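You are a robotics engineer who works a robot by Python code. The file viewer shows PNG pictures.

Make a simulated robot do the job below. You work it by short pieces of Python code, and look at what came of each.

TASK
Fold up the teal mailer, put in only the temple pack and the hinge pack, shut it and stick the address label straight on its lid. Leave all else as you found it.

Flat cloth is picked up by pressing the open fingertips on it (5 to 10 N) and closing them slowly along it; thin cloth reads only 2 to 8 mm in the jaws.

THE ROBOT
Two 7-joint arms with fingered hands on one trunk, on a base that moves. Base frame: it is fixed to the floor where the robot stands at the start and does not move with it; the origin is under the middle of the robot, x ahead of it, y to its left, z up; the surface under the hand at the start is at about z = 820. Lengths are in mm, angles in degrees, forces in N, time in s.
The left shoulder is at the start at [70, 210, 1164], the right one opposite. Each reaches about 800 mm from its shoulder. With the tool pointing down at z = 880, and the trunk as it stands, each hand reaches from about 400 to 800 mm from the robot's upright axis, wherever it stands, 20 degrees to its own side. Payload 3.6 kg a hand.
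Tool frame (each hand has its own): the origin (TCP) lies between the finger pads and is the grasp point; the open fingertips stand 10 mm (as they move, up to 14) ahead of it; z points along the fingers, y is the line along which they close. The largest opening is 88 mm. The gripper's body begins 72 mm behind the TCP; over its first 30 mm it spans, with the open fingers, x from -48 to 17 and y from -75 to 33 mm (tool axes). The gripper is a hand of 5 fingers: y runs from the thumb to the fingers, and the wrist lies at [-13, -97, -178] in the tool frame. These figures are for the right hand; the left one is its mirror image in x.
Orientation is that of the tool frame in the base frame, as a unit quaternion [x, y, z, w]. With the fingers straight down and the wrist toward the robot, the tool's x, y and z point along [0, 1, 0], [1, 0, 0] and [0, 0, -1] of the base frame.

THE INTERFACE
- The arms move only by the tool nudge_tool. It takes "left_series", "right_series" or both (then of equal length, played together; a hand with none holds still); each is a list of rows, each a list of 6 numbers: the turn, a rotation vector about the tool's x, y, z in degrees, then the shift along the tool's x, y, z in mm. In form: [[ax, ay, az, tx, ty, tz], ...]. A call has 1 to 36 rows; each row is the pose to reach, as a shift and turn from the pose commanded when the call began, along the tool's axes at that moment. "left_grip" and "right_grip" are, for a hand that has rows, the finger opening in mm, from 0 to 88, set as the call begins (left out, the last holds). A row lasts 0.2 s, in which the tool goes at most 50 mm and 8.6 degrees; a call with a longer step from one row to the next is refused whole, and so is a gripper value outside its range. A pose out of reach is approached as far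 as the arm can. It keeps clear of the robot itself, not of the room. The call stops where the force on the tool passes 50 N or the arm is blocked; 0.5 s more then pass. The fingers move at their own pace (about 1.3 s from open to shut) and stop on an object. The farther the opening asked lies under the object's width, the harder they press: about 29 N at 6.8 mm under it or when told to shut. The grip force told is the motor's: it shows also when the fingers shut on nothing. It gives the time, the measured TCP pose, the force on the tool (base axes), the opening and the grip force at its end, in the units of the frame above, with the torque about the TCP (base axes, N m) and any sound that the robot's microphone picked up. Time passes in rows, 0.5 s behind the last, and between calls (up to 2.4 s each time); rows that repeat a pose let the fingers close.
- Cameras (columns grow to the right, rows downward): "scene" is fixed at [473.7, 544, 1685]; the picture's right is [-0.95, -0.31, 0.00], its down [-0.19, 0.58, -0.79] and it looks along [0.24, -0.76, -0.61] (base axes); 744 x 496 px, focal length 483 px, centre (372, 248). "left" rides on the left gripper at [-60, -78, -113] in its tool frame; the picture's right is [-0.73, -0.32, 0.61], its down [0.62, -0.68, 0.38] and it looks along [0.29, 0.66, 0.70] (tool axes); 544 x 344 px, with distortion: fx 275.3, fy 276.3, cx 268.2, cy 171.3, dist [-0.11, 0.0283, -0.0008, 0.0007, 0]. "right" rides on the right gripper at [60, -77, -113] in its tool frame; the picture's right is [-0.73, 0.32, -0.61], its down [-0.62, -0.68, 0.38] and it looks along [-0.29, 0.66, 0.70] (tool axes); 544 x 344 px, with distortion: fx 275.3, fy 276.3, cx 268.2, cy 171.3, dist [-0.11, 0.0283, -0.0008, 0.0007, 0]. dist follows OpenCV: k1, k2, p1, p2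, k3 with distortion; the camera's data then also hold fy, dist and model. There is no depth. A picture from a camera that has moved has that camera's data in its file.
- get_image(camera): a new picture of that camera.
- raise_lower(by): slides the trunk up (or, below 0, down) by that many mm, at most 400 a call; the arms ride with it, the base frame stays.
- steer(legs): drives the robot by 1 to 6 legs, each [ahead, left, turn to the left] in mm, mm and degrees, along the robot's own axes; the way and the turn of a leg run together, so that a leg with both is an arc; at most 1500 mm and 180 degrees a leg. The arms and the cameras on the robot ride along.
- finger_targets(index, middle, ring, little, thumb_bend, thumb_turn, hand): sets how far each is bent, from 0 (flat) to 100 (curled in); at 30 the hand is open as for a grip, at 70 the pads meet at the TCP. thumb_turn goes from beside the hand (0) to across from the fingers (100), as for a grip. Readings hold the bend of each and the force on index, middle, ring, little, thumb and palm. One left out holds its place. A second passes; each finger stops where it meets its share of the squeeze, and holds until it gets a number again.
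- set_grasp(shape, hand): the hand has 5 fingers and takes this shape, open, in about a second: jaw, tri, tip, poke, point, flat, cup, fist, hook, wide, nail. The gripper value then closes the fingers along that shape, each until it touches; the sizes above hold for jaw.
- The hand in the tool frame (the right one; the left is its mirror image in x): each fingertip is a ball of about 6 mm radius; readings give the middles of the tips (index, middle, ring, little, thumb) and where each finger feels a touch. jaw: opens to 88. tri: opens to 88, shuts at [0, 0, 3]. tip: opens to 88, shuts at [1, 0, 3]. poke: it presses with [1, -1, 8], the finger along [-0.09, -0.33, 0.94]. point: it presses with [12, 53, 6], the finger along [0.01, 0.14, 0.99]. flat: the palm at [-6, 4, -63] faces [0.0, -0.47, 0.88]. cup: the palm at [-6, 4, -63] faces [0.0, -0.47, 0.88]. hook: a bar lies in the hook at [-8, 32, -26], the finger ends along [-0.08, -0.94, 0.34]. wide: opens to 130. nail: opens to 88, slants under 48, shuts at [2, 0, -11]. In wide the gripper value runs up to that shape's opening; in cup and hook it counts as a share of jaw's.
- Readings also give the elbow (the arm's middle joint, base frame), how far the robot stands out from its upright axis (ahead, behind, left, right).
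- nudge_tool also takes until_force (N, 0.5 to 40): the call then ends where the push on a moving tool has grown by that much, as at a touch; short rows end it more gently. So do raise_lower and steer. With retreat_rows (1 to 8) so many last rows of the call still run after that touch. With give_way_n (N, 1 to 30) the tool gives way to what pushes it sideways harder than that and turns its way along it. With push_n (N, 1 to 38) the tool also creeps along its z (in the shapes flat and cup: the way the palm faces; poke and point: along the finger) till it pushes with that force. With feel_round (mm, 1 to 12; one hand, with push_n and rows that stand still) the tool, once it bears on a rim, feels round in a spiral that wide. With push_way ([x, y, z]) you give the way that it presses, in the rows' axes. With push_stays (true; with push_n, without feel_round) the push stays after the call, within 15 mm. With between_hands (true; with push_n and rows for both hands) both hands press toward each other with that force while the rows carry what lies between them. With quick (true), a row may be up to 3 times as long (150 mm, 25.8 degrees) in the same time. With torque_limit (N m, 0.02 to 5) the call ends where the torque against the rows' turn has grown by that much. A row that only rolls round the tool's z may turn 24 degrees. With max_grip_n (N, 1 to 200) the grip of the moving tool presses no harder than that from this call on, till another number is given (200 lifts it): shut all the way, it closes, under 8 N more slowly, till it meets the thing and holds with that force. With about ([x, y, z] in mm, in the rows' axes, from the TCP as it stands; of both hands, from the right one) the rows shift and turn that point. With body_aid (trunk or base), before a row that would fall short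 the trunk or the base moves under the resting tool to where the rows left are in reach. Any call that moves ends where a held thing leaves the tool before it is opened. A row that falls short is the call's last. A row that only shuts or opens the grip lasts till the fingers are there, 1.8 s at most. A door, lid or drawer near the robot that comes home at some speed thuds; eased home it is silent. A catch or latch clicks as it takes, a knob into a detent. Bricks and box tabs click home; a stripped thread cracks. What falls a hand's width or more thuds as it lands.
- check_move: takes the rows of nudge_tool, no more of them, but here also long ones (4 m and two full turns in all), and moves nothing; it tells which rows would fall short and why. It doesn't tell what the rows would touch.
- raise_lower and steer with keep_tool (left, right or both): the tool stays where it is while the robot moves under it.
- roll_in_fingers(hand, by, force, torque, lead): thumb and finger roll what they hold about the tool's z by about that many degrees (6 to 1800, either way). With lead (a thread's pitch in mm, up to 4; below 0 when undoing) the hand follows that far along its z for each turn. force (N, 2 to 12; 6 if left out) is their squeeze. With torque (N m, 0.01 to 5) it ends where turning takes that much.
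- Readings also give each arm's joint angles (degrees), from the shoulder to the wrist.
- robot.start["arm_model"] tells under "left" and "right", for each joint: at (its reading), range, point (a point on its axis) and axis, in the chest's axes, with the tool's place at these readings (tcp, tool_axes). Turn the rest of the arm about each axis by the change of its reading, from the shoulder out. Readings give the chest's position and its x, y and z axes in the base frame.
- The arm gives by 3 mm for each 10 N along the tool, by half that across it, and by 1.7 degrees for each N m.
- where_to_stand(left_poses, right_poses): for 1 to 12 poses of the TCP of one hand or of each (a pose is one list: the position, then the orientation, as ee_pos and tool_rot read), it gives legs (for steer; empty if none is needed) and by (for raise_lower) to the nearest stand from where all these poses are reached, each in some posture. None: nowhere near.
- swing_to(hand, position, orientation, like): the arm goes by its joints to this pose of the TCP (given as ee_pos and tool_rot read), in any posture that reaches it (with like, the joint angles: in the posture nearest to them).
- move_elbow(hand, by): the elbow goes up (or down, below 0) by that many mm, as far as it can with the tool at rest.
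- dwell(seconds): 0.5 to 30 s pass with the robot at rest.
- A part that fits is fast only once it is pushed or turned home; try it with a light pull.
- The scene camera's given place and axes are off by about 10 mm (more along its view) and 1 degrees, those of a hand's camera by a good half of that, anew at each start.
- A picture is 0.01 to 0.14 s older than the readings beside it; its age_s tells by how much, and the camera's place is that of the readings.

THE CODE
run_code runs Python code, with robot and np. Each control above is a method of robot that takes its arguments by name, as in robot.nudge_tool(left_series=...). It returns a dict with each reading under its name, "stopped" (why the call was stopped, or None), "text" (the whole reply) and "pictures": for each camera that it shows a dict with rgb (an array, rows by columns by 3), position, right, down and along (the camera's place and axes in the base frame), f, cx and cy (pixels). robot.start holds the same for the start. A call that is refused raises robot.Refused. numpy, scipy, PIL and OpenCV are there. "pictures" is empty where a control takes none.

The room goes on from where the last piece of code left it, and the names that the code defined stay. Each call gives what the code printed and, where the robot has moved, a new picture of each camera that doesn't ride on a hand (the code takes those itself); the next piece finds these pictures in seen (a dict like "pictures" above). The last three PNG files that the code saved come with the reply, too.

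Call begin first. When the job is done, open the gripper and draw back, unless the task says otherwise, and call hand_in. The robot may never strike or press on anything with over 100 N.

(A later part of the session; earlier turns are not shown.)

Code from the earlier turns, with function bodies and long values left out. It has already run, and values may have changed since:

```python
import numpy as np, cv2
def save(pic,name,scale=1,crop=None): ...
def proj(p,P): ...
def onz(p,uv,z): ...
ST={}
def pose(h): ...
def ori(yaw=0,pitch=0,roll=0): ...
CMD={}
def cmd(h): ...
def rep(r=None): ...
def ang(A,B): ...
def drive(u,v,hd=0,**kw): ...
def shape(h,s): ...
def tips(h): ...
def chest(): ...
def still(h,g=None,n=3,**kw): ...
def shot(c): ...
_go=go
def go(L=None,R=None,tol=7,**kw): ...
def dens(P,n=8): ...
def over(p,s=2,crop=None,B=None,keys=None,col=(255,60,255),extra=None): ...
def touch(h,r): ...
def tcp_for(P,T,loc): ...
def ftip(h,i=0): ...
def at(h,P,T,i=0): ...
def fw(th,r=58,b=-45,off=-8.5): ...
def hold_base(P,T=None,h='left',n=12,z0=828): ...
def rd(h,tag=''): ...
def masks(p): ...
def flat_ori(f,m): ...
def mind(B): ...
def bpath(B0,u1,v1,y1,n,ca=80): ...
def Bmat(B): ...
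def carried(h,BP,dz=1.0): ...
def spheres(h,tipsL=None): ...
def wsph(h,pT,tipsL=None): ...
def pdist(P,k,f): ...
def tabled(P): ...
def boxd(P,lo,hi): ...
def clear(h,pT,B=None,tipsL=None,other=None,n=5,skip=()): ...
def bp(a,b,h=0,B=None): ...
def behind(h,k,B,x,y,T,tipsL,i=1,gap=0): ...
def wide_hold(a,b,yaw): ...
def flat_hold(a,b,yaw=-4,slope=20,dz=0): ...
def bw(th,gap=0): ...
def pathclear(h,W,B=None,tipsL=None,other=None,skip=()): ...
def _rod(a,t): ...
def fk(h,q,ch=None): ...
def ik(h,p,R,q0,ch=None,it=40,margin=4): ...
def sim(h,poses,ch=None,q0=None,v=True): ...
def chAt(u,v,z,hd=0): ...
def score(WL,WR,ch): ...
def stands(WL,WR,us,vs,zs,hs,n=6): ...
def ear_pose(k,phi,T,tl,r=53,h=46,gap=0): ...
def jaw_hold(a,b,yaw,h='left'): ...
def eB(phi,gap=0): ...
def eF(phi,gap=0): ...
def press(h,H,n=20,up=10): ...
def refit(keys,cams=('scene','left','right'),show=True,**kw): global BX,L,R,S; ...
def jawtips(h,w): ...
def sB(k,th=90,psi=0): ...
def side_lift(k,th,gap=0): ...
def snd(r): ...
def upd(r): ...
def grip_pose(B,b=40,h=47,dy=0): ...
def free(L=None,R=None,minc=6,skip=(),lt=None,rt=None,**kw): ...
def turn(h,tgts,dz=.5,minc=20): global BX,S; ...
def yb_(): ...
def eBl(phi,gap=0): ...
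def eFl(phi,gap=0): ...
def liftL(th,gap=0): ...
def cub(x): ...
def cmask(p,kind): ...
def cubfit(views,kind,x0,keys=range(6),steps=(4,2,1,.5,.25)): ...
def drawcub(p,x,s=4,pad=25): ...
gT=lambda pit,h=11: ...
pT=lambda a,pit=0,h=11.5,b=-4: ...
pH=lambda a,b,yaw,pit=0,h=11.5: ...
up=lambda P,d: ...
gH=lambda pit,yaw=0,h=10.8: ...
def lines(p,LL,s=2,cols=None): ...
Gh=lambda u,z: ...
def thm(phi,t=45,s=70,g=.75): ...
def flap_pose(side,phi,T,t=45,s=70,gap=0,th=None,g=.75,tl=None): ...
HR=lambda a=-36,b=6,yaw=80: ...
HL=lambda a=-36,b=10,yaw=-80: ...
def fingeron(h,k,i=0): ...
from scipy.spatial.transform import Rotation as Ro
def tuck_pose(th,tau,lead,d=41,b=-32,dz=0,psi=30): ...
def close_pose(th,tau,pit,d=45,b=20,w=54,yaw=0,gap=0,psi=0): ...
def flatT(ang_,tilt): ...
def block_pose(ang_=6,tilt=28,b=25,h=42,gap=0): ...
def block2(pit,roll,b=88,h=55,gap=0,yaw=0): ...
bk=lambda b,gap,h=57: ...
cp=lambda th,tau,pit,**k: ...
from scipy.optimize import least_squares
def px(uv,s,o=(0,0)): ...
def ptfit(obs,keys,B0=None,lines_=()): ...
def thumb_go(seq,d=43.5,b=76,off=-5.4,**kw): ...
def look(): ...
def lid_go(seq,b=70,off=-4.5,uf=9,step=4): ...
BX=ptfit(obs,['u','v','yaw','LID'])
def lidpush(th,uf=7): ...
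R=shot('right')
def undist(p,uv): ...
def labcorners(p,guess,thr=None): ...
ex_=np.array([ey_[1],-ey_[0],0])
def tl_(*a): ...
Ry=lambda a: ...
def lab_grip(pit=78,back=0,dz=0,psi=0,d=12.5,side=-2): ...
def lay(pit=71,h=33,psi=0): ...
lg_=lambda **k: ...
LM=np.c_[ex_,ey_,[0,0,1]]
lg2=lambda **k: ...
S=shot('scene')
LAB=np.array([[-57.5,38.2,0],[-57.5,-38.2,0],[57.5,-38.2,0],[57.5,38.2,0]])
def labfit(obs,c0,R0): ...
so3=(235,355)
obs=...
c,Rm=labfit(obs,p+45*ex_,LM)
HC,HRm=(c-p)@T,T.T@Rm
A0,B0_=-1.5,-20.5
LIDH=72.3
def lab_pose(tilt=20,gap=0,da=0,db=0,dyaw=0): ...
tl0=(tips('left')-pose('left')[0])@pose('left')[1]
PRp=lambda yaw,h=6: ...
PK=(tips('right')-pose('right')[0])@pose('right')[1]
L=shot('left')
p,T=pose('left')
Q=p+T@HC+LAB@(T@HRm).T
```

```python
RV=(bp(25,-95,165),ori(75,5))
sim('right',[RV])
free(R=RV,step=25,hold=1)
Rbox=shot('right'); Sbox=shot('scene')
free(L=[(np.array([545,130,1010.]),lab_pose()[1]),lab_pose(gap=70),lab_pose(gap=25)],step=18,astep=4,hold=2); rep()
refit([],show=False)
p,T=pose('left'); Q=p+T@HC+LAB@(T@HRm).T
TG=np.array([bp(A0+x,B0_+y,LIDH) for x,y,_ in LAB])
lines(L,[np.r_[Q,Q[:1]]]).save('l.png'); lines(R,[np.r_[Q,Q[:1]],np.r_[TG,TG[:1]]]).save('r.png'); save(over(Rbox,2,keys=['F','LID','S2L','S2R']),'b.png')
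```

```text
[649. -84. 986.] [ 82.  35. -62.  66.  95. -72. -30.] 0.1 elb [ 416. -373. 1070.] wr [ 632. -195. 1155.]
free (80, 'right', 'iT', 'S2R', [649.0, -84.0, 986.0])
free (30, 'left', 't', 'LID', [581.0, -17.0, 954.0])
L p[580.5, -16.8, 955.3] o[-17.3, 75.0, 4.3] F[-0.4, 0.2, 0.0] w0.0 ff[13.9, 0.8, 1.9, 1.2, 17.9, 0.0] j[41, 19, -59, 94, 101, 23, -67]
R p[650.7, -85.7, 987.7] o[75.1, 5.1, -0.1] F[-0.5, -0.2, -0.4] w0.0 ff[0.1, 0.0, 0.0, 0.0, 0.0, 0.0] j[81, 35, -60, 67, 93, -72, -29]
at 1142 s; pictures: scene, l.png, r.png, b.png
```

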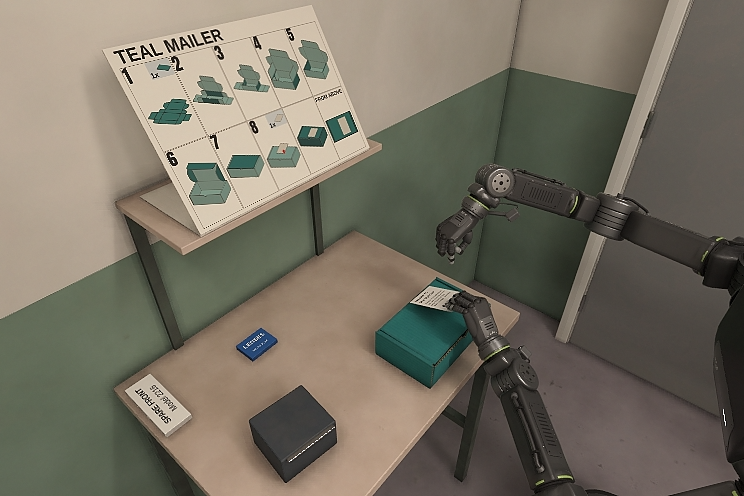

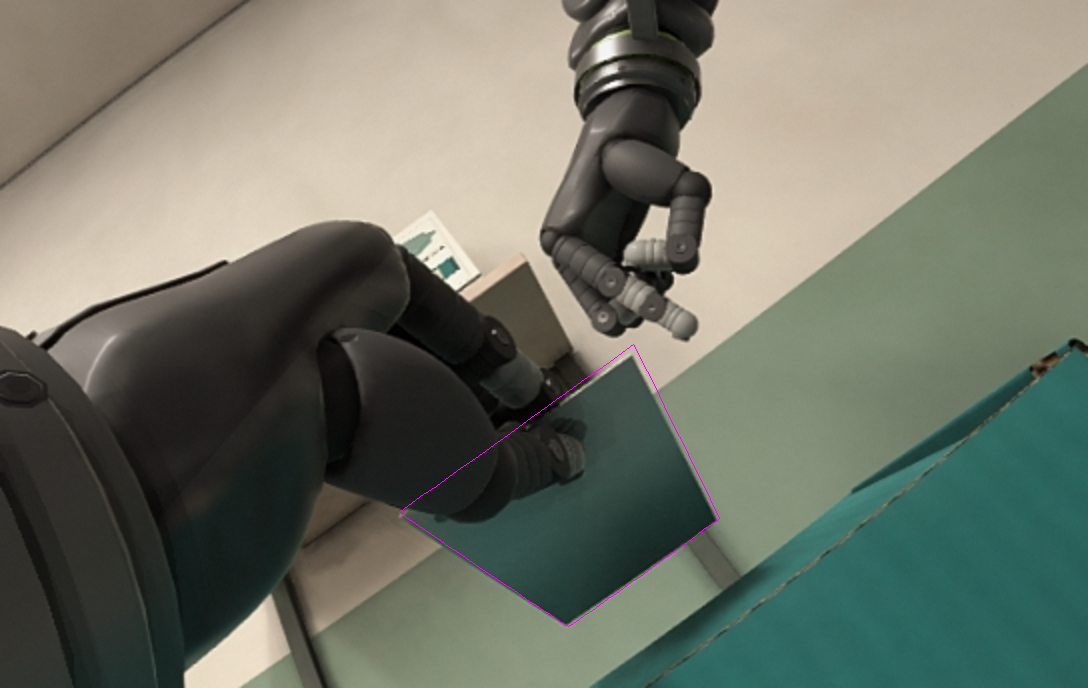

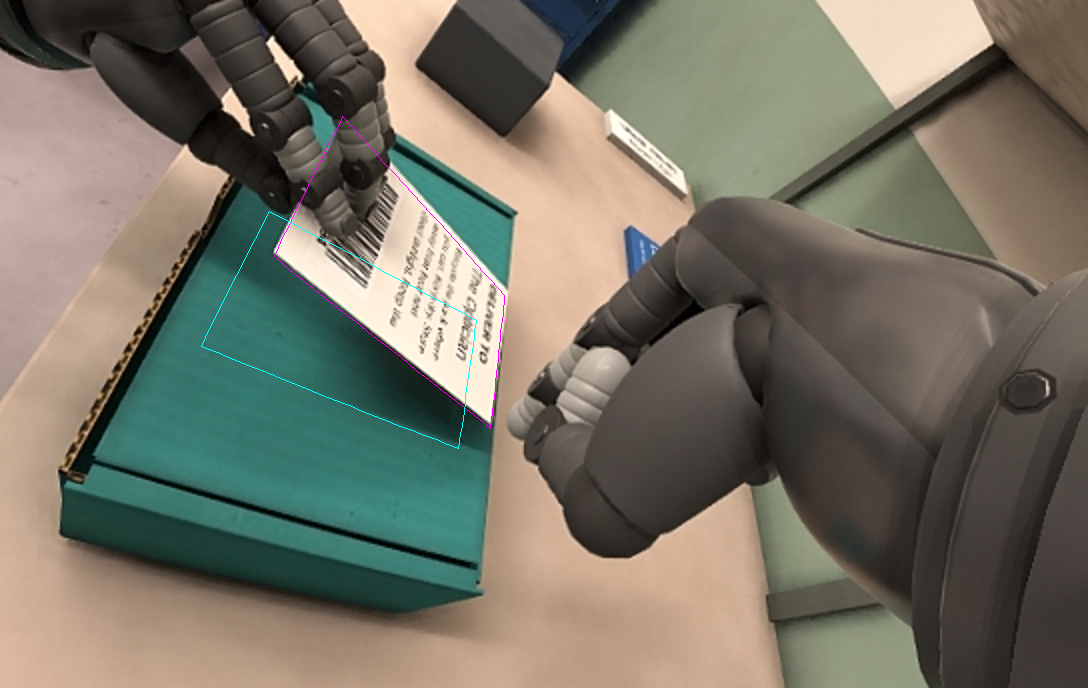

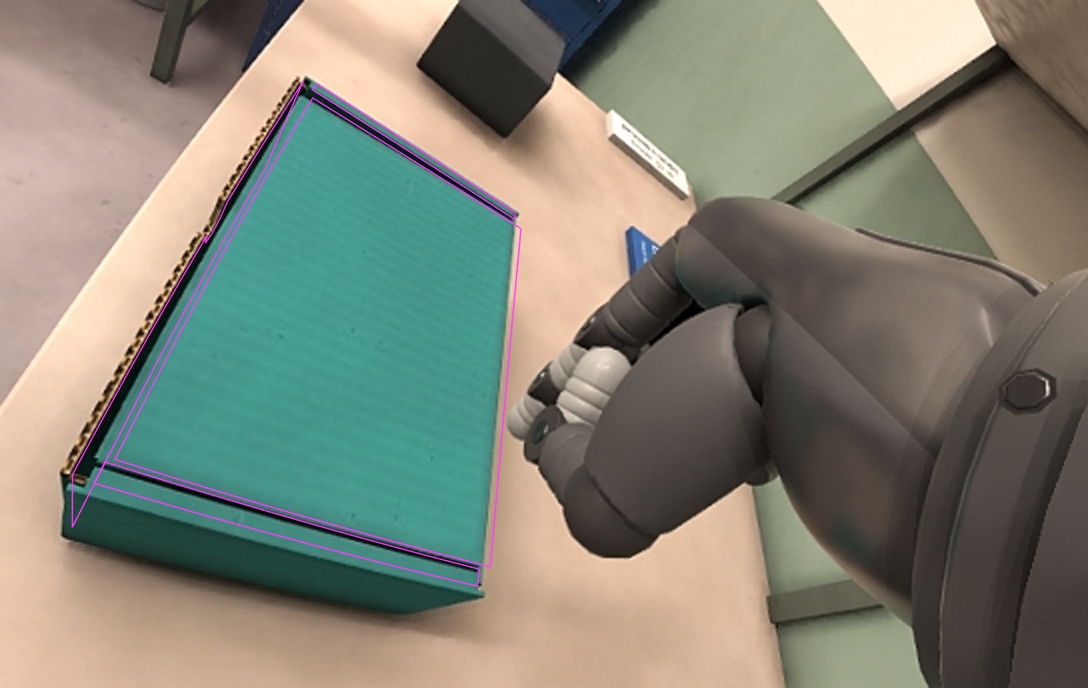

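```python
lidpx=[(302,97),(94,460),(476,563),(513,224)]
for z in (892.5,894.5):
    LQ=np.array([onz(Rbox,px(q,2),z).ravel() for q in lidpx]); 
    e=[LQ[2]-LQ[1],LQ[3]-LQ[0],LQ[0]-LQ[1],LQ[3]-LQ[2]]
    print(z,LQ.mean(0).round(1),[round(float(np.linalg.norm(x)),1) for x in e],[round(float((np.degrees(np.arctan2(x[1],x[0]))+45)%90-45),2) for x in e])
GR=[px(q,2) for q in ((343,118),(274,252),(490,424),(505,293))]
obs=[(L,0,px((400,514),2)),(L,1,px((631,350),2)),(L,2,px((715,519),2)),(L,3,px((567,625),2))]+[(R,i,GR[i]) for i in (1,2,3)]
c,Rm=labfit(obs,p+T@HC,T@HRm); print('planned',(p+T@HC).round(1),Ro.from_matrix(T@HRm).as_euler('ZYX',degrees=True).round(1))
save(S,'s.png',8,crop=(385,265,495,355)); save(R,'r.png',5,crop=(120,50,280,230)); save(L,'l.png',5,crop=(185,160,370,325))
```

```text
892.5 [620.4  10.3 892.5] [144.9, 145.5, 213.9, 217.0] [2.64, 3.84, 1.52, 1.39]
894.5 [619.9   8.6 894.5] [143.5, 144.1, 211.8, 214.8] [2.64, 3.84, 1.52, 1.39]
label [623.4  -8.4 939.6] ypr [ 1.6 19.7  0.4] res [-1.1  0.3 -0.  -0.7  0.8 -0.2 -0.7  0.7 -0.3  0.5  0.6  0.6  0.5  0. ]
planned [623.8  -9.4 939.5] [ 1.7 20.2  0.2]
at 1142 s; pictures: s.png, r.png, l.png
```

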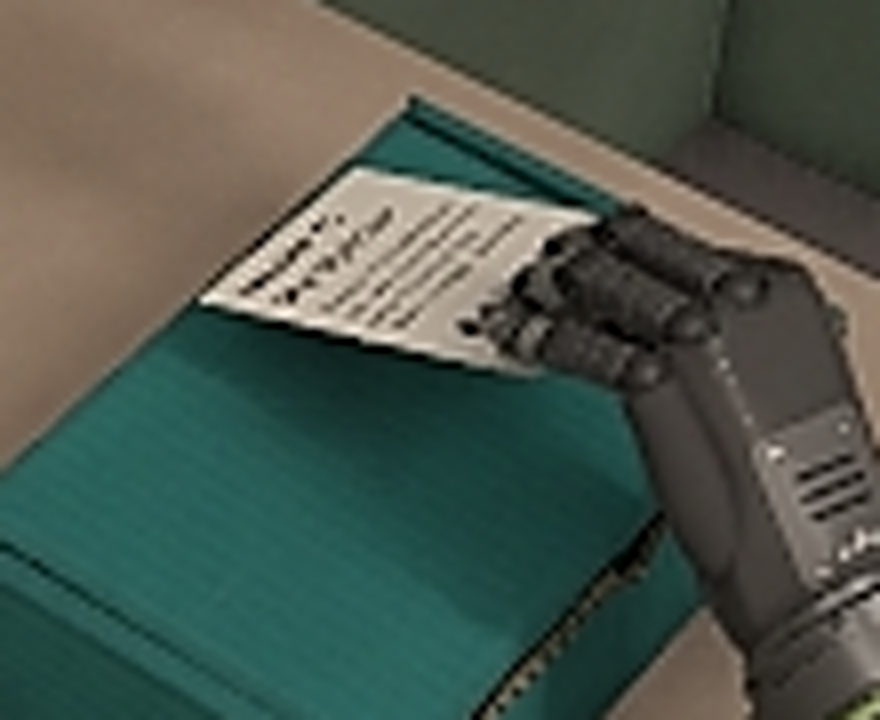

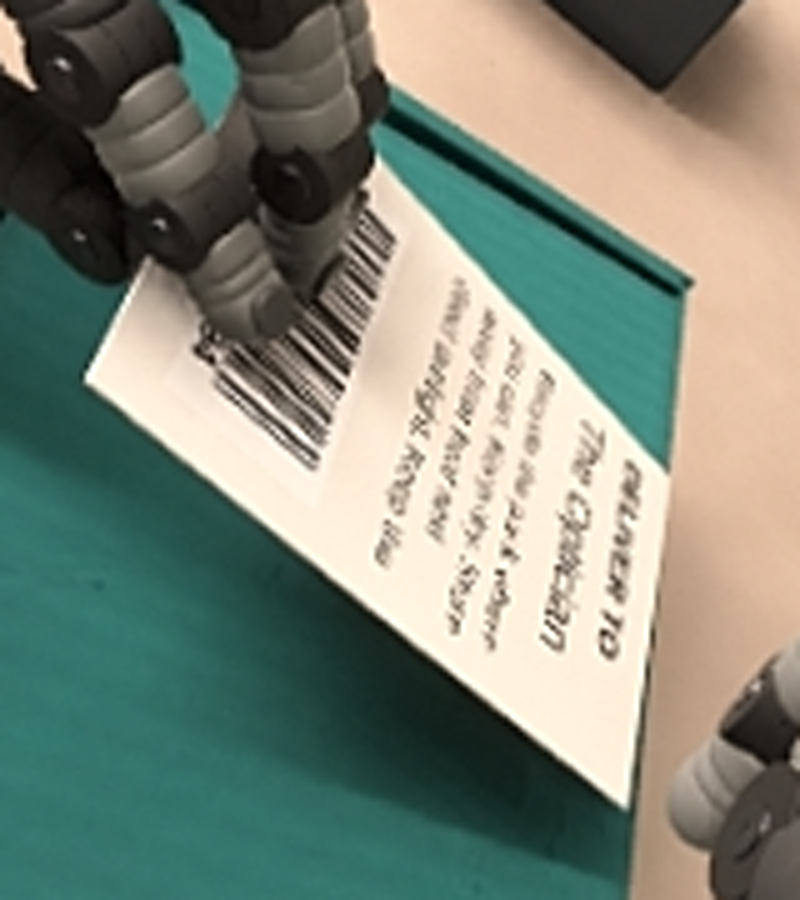

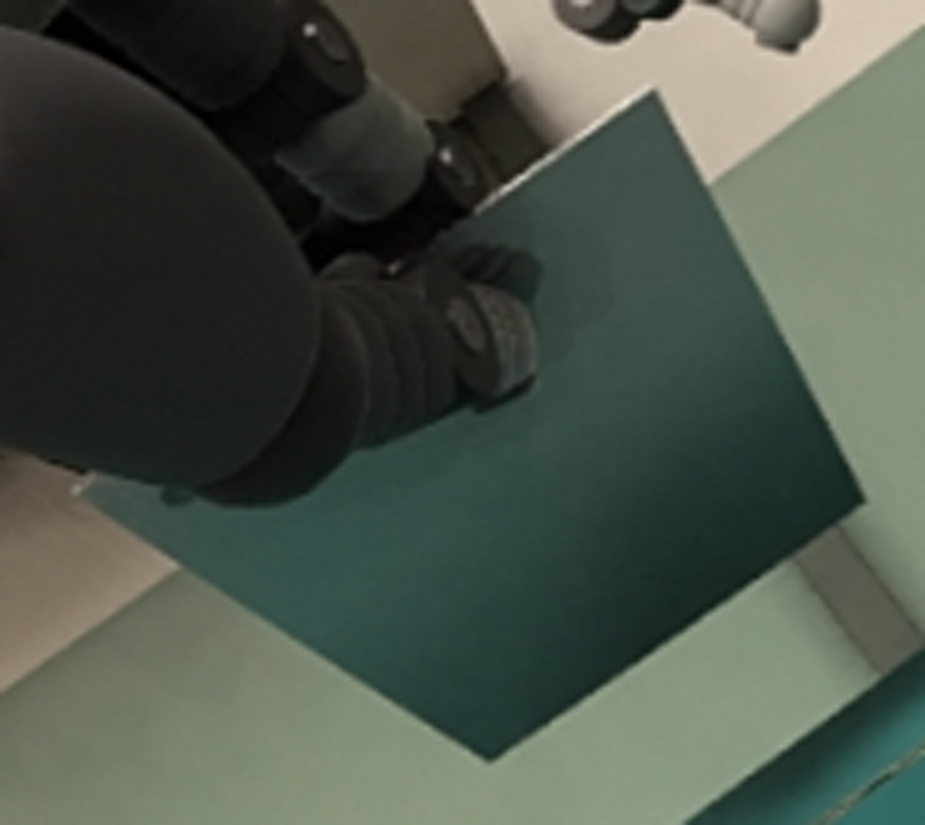

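```python
p,T=pose('left'); HC,HRm=(c-p)@T,T.T@Rm
LIDH=73.5; B0_=-21.0
go(L=[lab_pose(gap=12),lab_pose(gap=5)],step=6,hold=2,quiet=True)
def poke(a,b,h,yaw=70,pit=19):
    T=ori(yaw,pit); return (bp(a,b,h)-T@PK[0],T)
free(R=[poke(49,-45,135),poke(49,B0_,102)],step=15,hold=2); rep()
refit([],show=False)
p,T=pose('left'); Q=p+T@HC+LAB@(T@HRm).T; print((Q-bp(0,0,0)).round(1))
TG=np.array([bp(A0+x,B0_+y,LIDH) for x,y,_ in LAB])
lines(L,[np.r_[Q,Q[:1]]]).save('l.png'); lines(R,[np.r_[Q,Q[:1]],np.r_[TG,TG[:1]]]).save('r.png'); save(S,'s.png',8,crop=(385,265,495,355))
```

```text
free (20, 'right', 'iT', 'LID', [671.0, -13.0, 926.0])
L p[581.2, -20.6, 935.7] o[-17.3, 75.4, 3.9] F[0.6, 0.3, 0.5] w0.0 ff[12.7, 1.4, 2.0, 0.8, 17.0, 0.0] j[40, 18, -61, 91, 93, 25, -59]
R p[670.2, -9.7, 926.2] o[69.9, 18.9, -0.0] F[-0.7, 0.3, -0.3] w0.0 ff[0.0, 0.1, 0.0, 0.1, 0.0, 0.1] j[70, 28, -57, 65, 89, -51, -29]
[[-52.3  14.1 117.7]
 [-50.5 -62.3 117.9]
 [ 57.9 -59.7  79.6]
 [ 56.1  16.6  79.4]]
at 1146 s; pictures: scene, l.png, r.png, s.png
```

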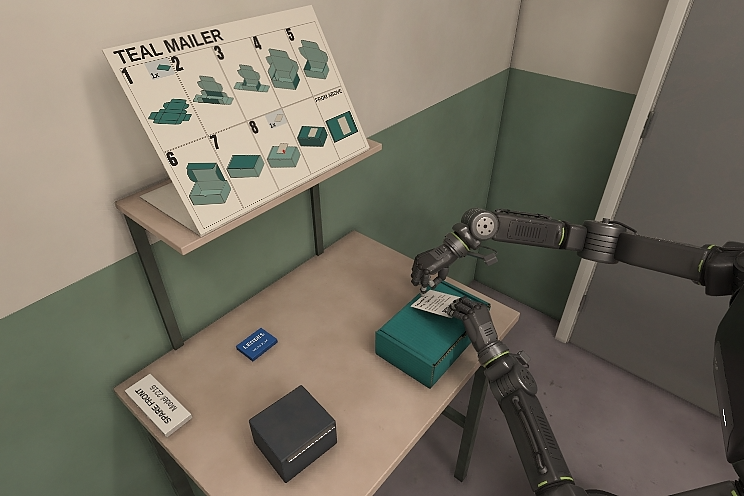

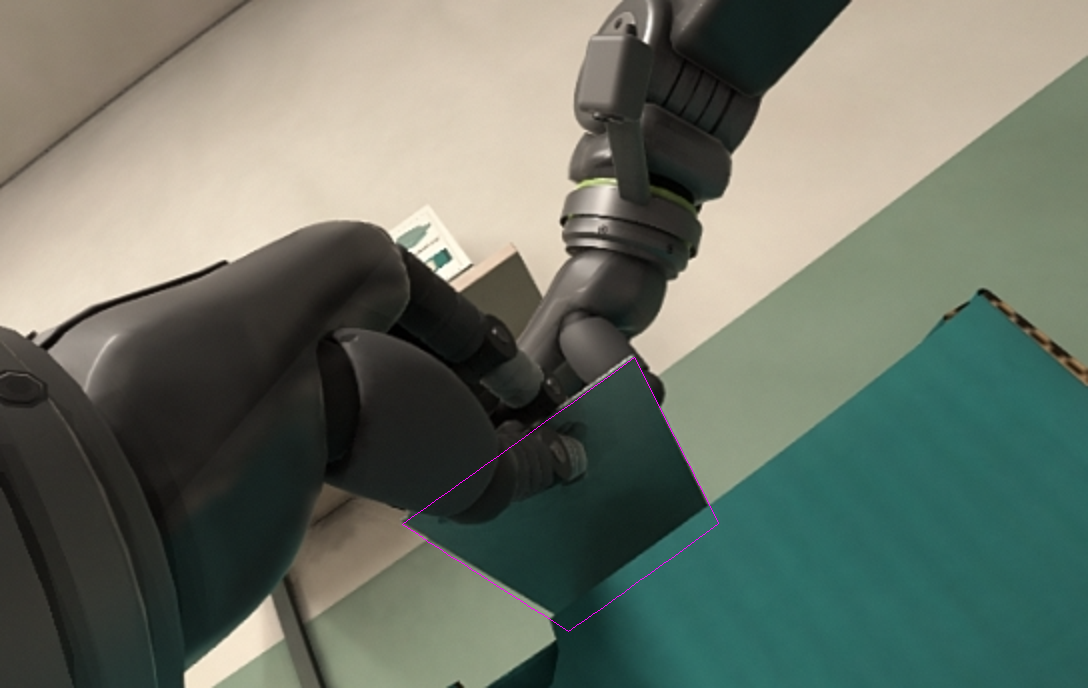

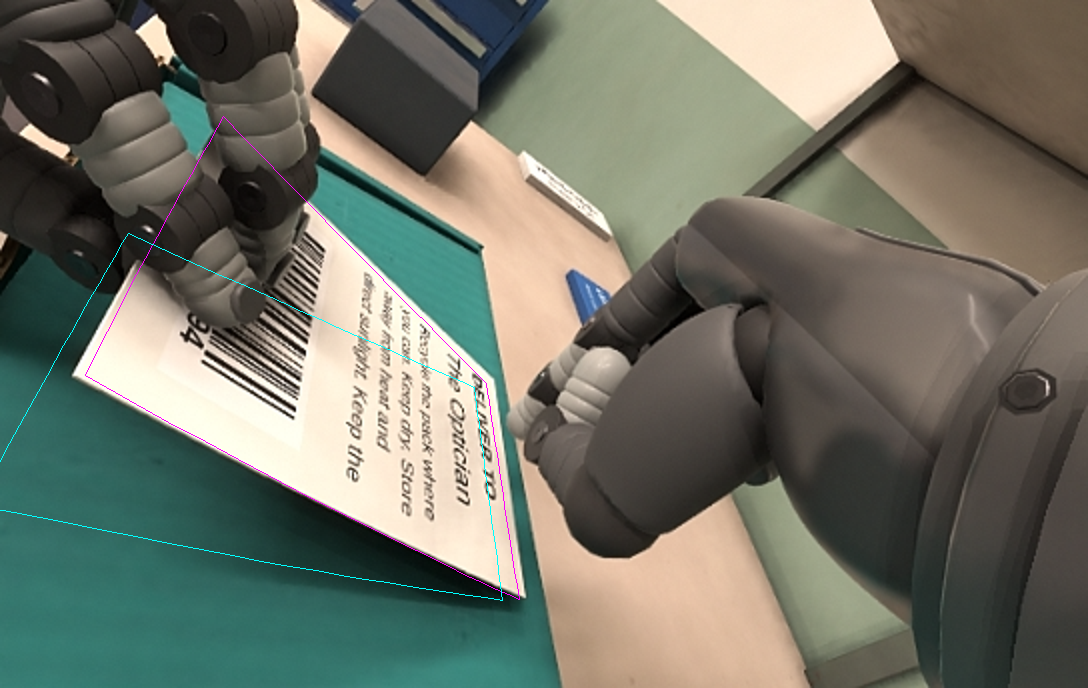

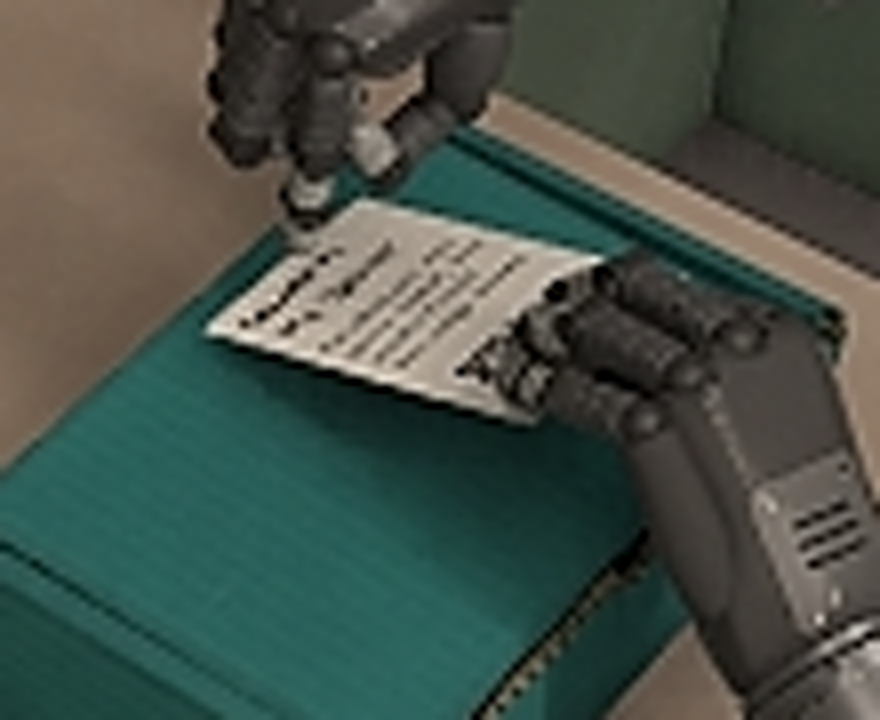

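```python
obs=[(L,0,px((401,515),2)),(L,1,px((633,352),2)),(R,1,px((73,374),2)),(R,2,px((526,597),2)),(R,3,px((494,381),2)),(S,3,px((205,331),8,(385,265))),(S,2,px((360,197),8,(385,265)))]
p,T=pose('left'); c,Rm=labfit(obs,p+T@HC,T@HRm); print('kin',(p+T@HC).round(1),Ro.from_matrix(T@HRm).as_euler('ZYX',degrees=True).round(1))
HC,HRm=(c-p)@T,T.T@Rm
def trim(P,n=2):
    for i in range(n):
        pc,Tc=cmd('left'); pm,Tm=pose('left')
        _go(L=(pc+(P[0]-pm),P[1]@Tm.T@Tc),step=3,astep=2,hold=2,quiet=True)
        pm,Tm=pose('left'); Q=pm+Tm@HC+LAB@(Tm@HRm).T; e=Ro.from_matrix(Tm@HRm).as_euler('ZYX',degrees=True)
        print(((Q[2]+Q[3])/2-bp(0,0,0)).round(1),e.round(1))
        if np.linalg.norm(pm-P[0])<1.2 and ang(Tm,P[1])<.45: break
trim(lab_pose(gap=3),3)
refit([],show=False); p,T=pose('left'); Q=p+T@HC+LAB@(T@HRm).T
lines(R,[np.r_[Q,Q[:1]],np.r_[TG,TG[:1]]]).save('r.png')
```

```text
label [623.6 -13.3 922.7] ypr [ 1.2 18.3  0.5] res [-0.1  0.2  0.3 -0.2  0.1 -0.2  0.1  0.7  0.1 -0.6 -0.   0.3 -0.1  0.3]
kin [624.2 -12.3 920.2] [ 1.3 19.5 -0.2]
[ 56.4 -17.2  76.7] [ 1.8 20.1  0. ]
[ 55.2 -19.2  75.5] [ 1.7 20.1  0. ]
[ 56.5 -18.9  77.1] [ 1.7 20.1  0. ]
at 1148 s; pictures: scene, r.png
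```

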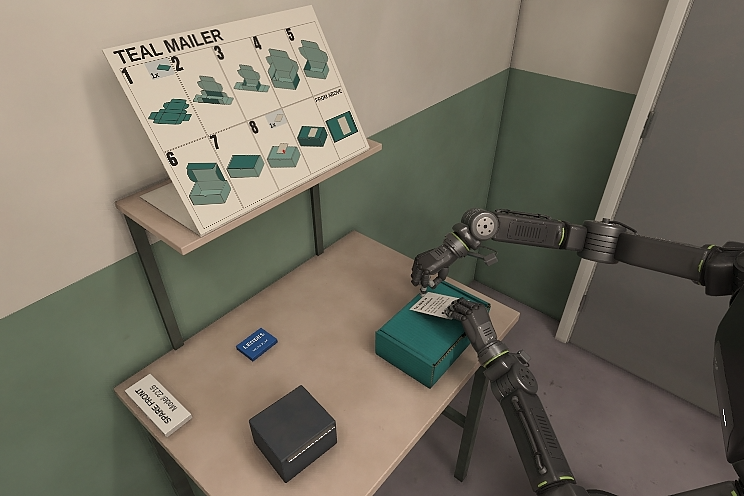

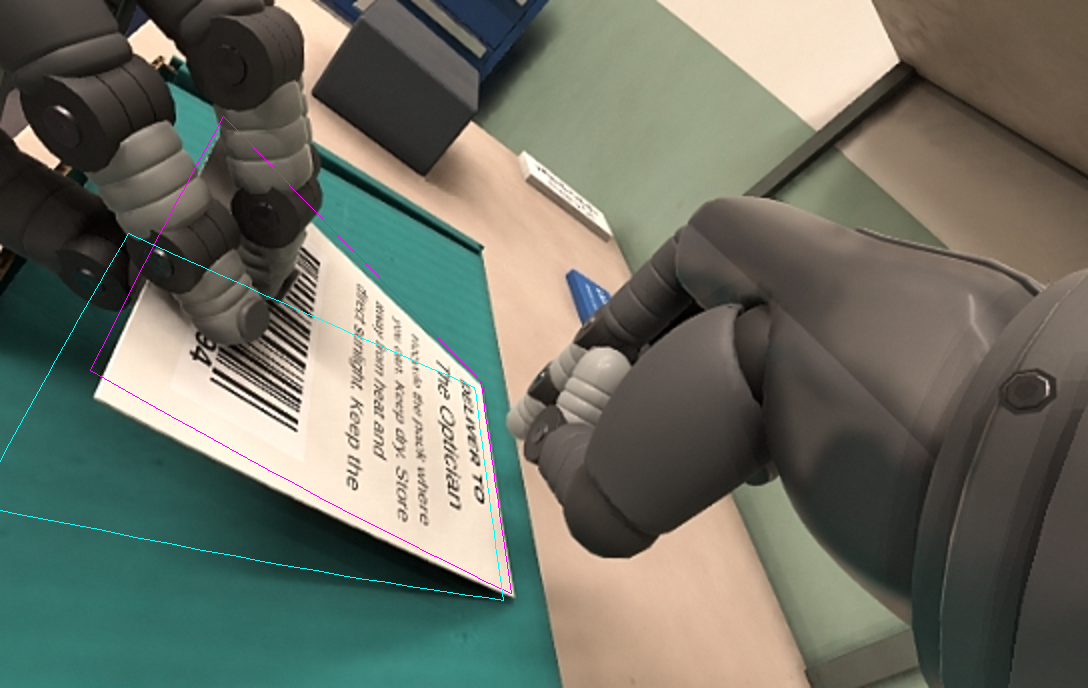

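```python
def edge(p,a,b,sign=1,rng=2.5,n=40,chan=None):
    g=cv2.cvtColor(p['rgb'],cv2.COLOR_RGB2GRAY).astype(np.float32) if chan is None else p['rgb'][...,chan].astype(np.float32)
    a,b=np.array(a,float),np.array(b,float); t=(b-a)/np.linalg.norm(b-a); nn=np.array([t[1],-t[0]]); P=[]
    for s in np.linspace(0,1,n):
        q=a+(b-a)*s; d=np.arange(-rng,rng+.1,.25); Q=(q+d[:,None]*nn).astype(np.float32); v=cv2.remap(g,Q[:,:1],Q[:,1:],cv2.INTER_CUBIC)[:,0]; gr=np.abs(np.gradient(v)); k=np.argmax(gr); lo,hi=max(k-4,0),min(k+5,len(d)); w=gr[lo:hi]**2; P.append(q+nn*(d[lo:hi]@w/w.sum()))
    return np.array(P)
def linez(p,P,z):
    X=np.array([onz(p,q,z).ravel() for q in P]); l=cv2.fitLine(np.float32(X[:,:2]),cv2.DIST_HUBER,.3,.01,.01)[:,0]
    return round(float((np.degrees(np.arctan2(l[1],l[0]))+45)%90-45),2),(X.mean(0)-bp(0,0,0)).round(1)
print('label far',linez(R,edge(R,px((483,396),2),px((512,588),2),chan=0),897))
print('lid back',linez(R,edge(R,px((484,262),2),px((505,412),2),chan=0,rng=3),895),linez(R,edge(R,px((519,490),2),px((555,680),2),chan=0,rng=3),895))
obs=[(R,1,px((94,396),2)),(R,2,px((514,597),2)),(R,3,px((481,386),2))]
save(S,'s.png',8,crop=(385,265,495,355)); save(L,'l.png',2)
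```

```text
label far (2.48, array([ 58.7, -22.8,  75.5]))
lid back (1.91, array([70.9, 56.6, 73.5])) (2.04, array([ 74.3, -49.5,  73.5]))
at 1148 s; pictures: s.png, l.png
```

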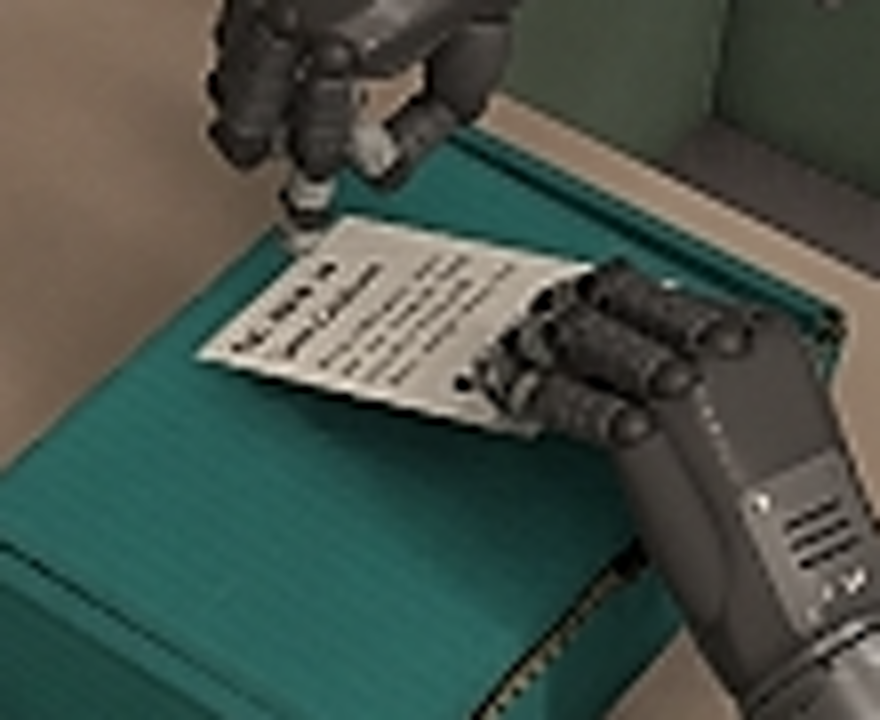

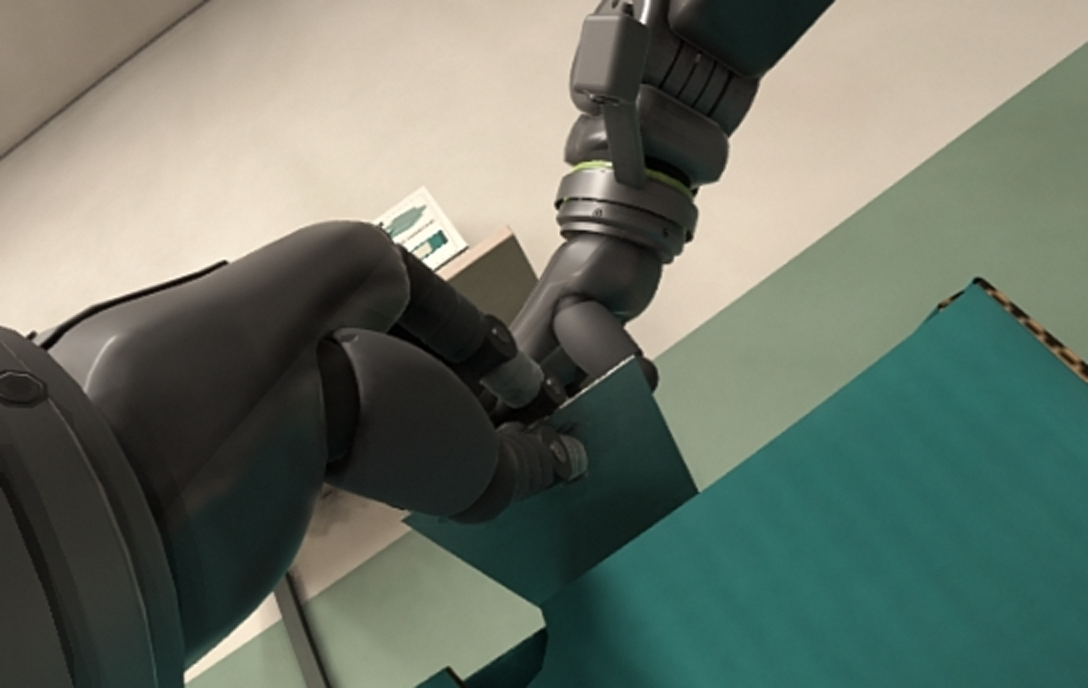

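```python
pc,Tc=cmd('left'); _go(L=(pc+[0,0,-2.5],Tc),step=2,hold=1,quiet=True); rd('left'); print(clear('left',pose('left'),BX,None,None,2))
go(R=poke(49.5,-22,91),step=6,hold=1,quiet=True); rd('right')
r=_go(R=poke(49.5,-22,74),step=1.5,until_force=2,quiet=True); print(r['stopped']); rd('right'); print((tips('right')[0]-bp(0,0,0)).round(1))
r=still('right',n=6,push_n=3.5,push_stays=True); rd('right'); print((tips('right')[0]-bp(0,0,0)).round(1),ST['left_finger forces'])
refit([],show=False); save(R,'r.png',2); save(S,'s.png',8,crop=(385,265,495,355)); save(L,'l.png',2)
```

```text
F [0.3 0.8 0.1] ff [12.6, 1.1, 2.1, 0.6, 16.1, 0.0] | other [-0.2  0.5  0.1]
[(5, 't', 'LID'), (6, 't', 'F')]
 F [0.4 1.1 0.9] ff [0.0, 0.0, 0.0, 0.0, 0.0, 0.0] | other [-0.8 -0.4 -0.3]
STOP: stopped in row 7 (right hand): the force on the tool changed by as much as was asked; the commanded pose now lies on the row's line, as far along as the tool got
L p[582.8, -20.3, 928.8] o[-16.7, 74.0, 2.9] F[-0.7, -0.6, -0.1] w0.0 ff[12.1, 0.8, 2.5, 0.9, 16.2, 0.0] j[39, 17, -60, 91, 95, 25, -61]
R p[671.4, -13.6, 906.3] o[69.9, 18.9, -0.0] F[0.5, -0.1, 0.3] w0.0 ff[0.9, 0.0, 0.0, 0.1, 0.1, 0.1] j[68, 29, -57, 64, 89, -50, -32]
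  | stopped in row 7 (right hand): the force on the tool changed by as much as was asked; the commanded pose now lies on the row's line, as far along as the tool got
stopped in row 7 (right hand): the force on the tool changed by as much as was asked; the commanded pose now lies on the row's line, as far along as the tool got
 F [ 0.5 -0.1  0.3] ff [0.9, 0.0, 0.0, 0.1, 0.1, 0.1] | other [-0.7 -0.6 -0.1]
[ 48.7 -21.2  82.5]
 F [-0.2 -1.3  2.9] ff [3.7, 0.0, 0.0, 0.1, 0.1, 0.1] | other [ 0.8 -0.1 -0.7]
[ 49.5 -22.4  81.9] [12.3, 0.8, 1.9, 0.4, 15.6, 0.0]
at 1154 s; pictures: scene, r.png, s.png, l.png
```

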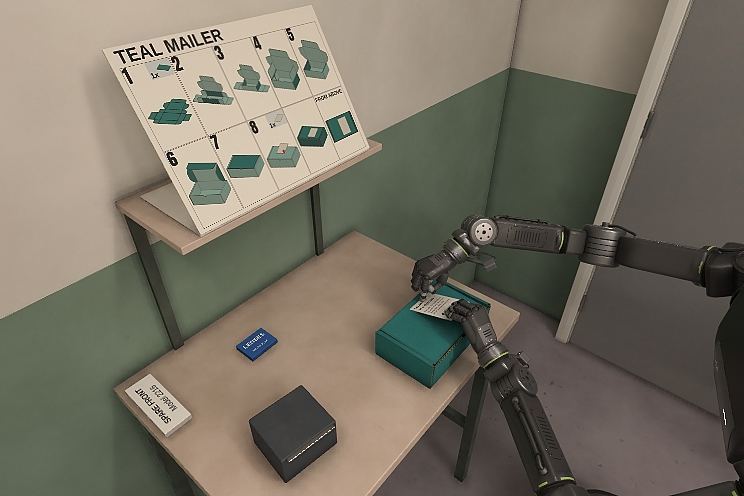

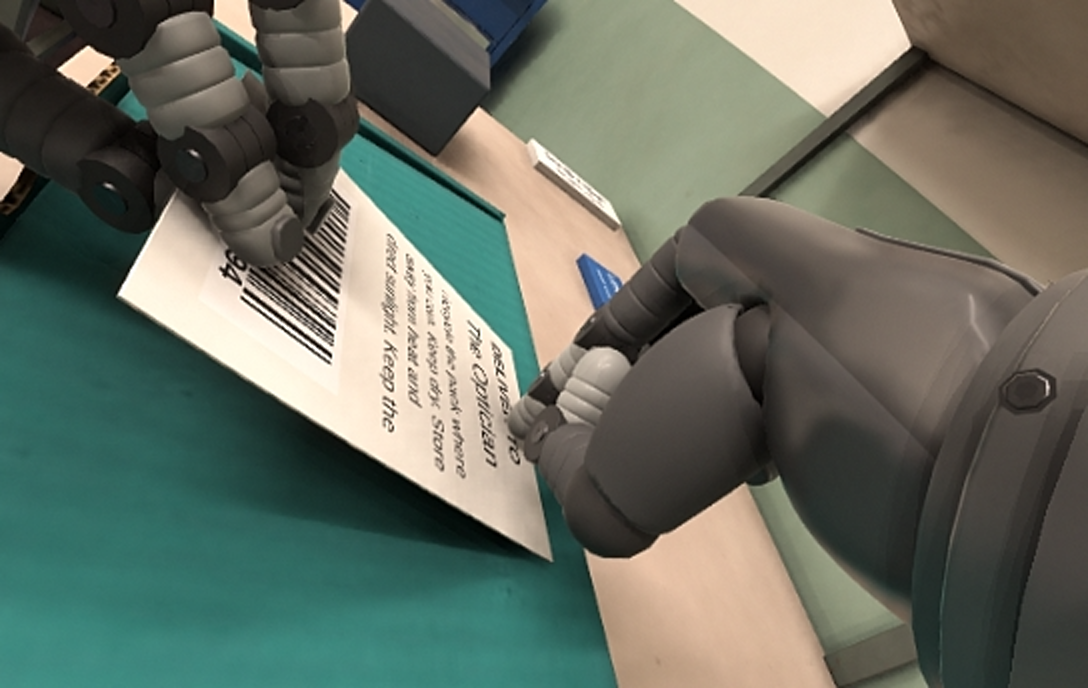

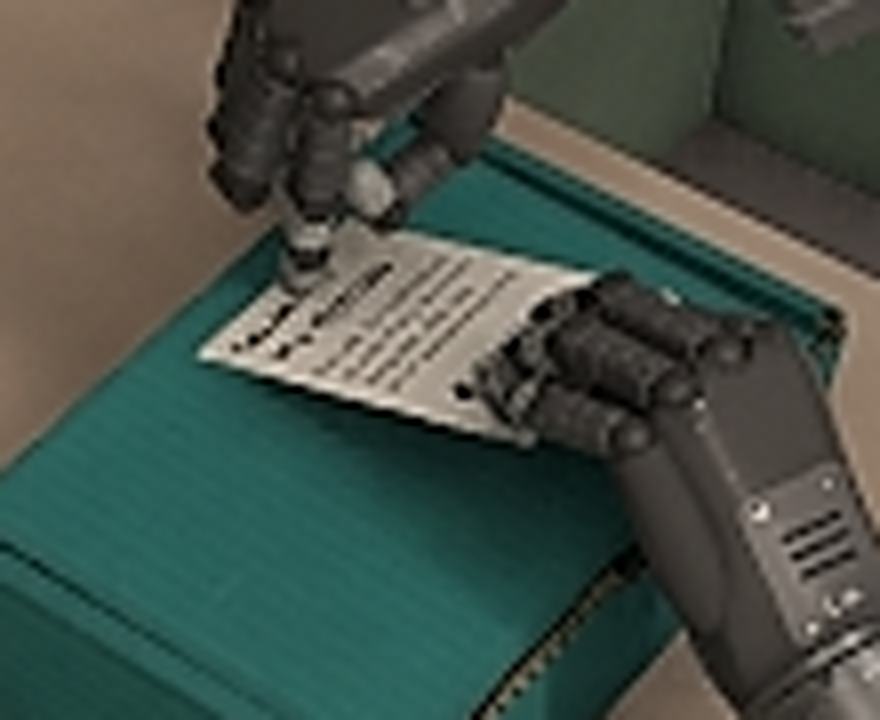

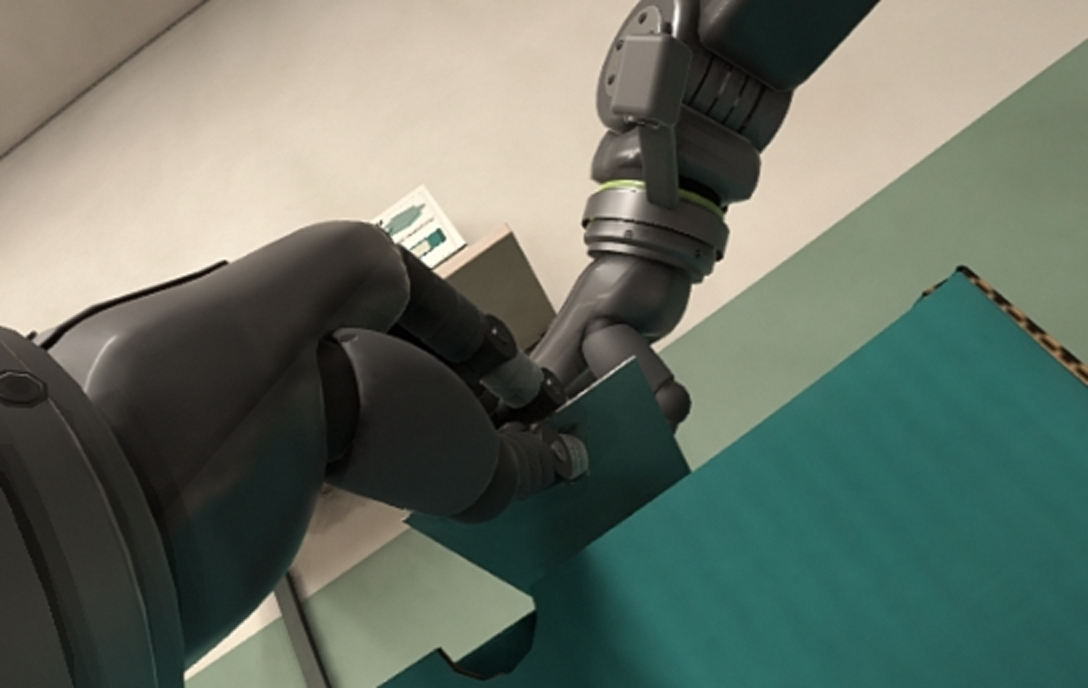

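```python
p,T=pose('left'); th0=tips('left')[4]; print((th0-bp(0,0,0)).round(1))
t20=jawtips('left',20); eb=bp(0,1,0)-bp(0,0,0); ea=bp(1,0,0)-bp(0,0,0)
def rel(dp,da,dh):
    T2=Ro.from_rotvec(np.radians(dp)*eb).as_matrix()@T; return (th0+da*ea+[0,0,dh]-T2@t20[4],T2)
RS=[rel(0,0,-2),rel(8,-2,-8),rel(16,-4,-14),rel(22,-6,-18),rel(22,-16,-19),rel(22,-30,-18),rel(20,-50,0)]
for P in RS: print(((P[0]+P[1]@t20[4])-bp(0,0,0)).round(1),clear('left',P,BX,t20,wsph('right',pose('right'))[0],2))
sim('left',RS)
```

```text
[-37.9 -31.5 102. ]
[-37.9 -31.5 100. ] [(7, 't', 'LID'), (7, 't', 'T')]
[-39.9 -31.6  94. ] [(5, 't', 'LID'), (7, 't', 'F')]
[-41.9 -31.6  88. ] [(2, 't', 'LID'), (4, 't', 'T')]
[-43.9 -31.7  84. ] [(1, 't', 'LID'), (2, 't', 'T')]
[-53.9 -32.   83. ] [(0, 't', 'LID'), (1, 't', 'T')]
[-67.9 -32.4  84. ] [(3, 't', 'F'), (3, 'tT', 'LID')]
[-87.9 -32.9 102. ] [(25, 'tT', 'F'), (28, 'tT', 'LID')]
[586. -23. 937.] [ 40.  17. -60.  90.  98.  24. -64.] 0.0 elb [162. 217. 876.] wr [401.  48. 894.]
[586. -23. 931.] [ 42.  18. -61.  94. 124.  24. -85.] 0.0 elb [166. 226. 884.] wr [397.  48. 913.]
[586. -23. 924.] [ 50.  21. -69.  96. 144.  31. -92.] 0.0 elb [182. 247. 914.] wr [396.  48. 933.]
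[586. -23. 919.] [ 57.  23. -76.  97. 155.  35. -92.] 0.0 elb [196. 260. 944.] wr [398.  48. 948.]
[576. -23. 918.] [ 59.  25. -79. 100. 154.  37. -89.] 0.0 elb [194. 268. 950.] wr [388.  48. 947.]
[562. -23. 919.] [ 60.  26. -81. 103. 154.  40. -87.] 0.0 elb [191. 276. 956.] wr [374.  48. 948.]
[541. -24. 938.] [ 62.  29. -83. 109. 153.  44. -87.] 0.0 elb [186. 288. 965.] wr [352.  47. 959.]
at 1154 s; pictures: none, as the robot has not moved
```

```python
r=_go(L=[rel(0,0,-2)],lg=20,step=3,hold=3,quiet=True); rd('left'); print(ST['right_finger forces'],(tips('left')[4]-bp(0,0,0)).round(1))
Ra=shot('right'); save(Ra,'b.png',2)
r=_go(L=[rel(8,-1,-7),rel(18,-2,-13)],step=3,astep=2.5,hold=1,quiet=True,until_force=3); print(r['stopped']); rep(); print((tips('left')[4]-bp(0,0,0)).round(1),(tips('right')[0]-bp(0,0,0)).round(1))
refit([],show=False); save(R,'r.png',2); save(S,'s.png',8,crop=(385,265,495,355))
```

```text
F [ 0.2 -0.2 -0.1] ff [0.1, 0.0, 0.1, 0.0, 0.4, 0.1] | other [ 1.1 -0.4  4.2]
[3.3, 0.1, 0.0, 0.0, 0.0, 0.0] [-37.2 -28.   98. ]
None
L p[587.2, -24.7, 926.8] o[-16.6, 56.8, -2.8] F[-0.0, -0.4, -1.0] w20.6 ff[0.1, 0.0, 0.0, 0.1, 0.2, 0.0] j[53, 22, -71, 97, 149, 33, -92]
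R p[672.6, -13.7, 904.8] o[69.8, 19.0, 0.0] F[-0.2, -1.1, 4.3] w0.0 ff[3.6, 0.0, 0.1, 0.0, 0.0, 0.0] j[67, 28, -56, 64, 89, -49, -32]
[-41.8 -33.   88.8] [ 46.6 -28.4  81.4]
at 1158 s; pictures: scene, b.png, r.png, s.png
```

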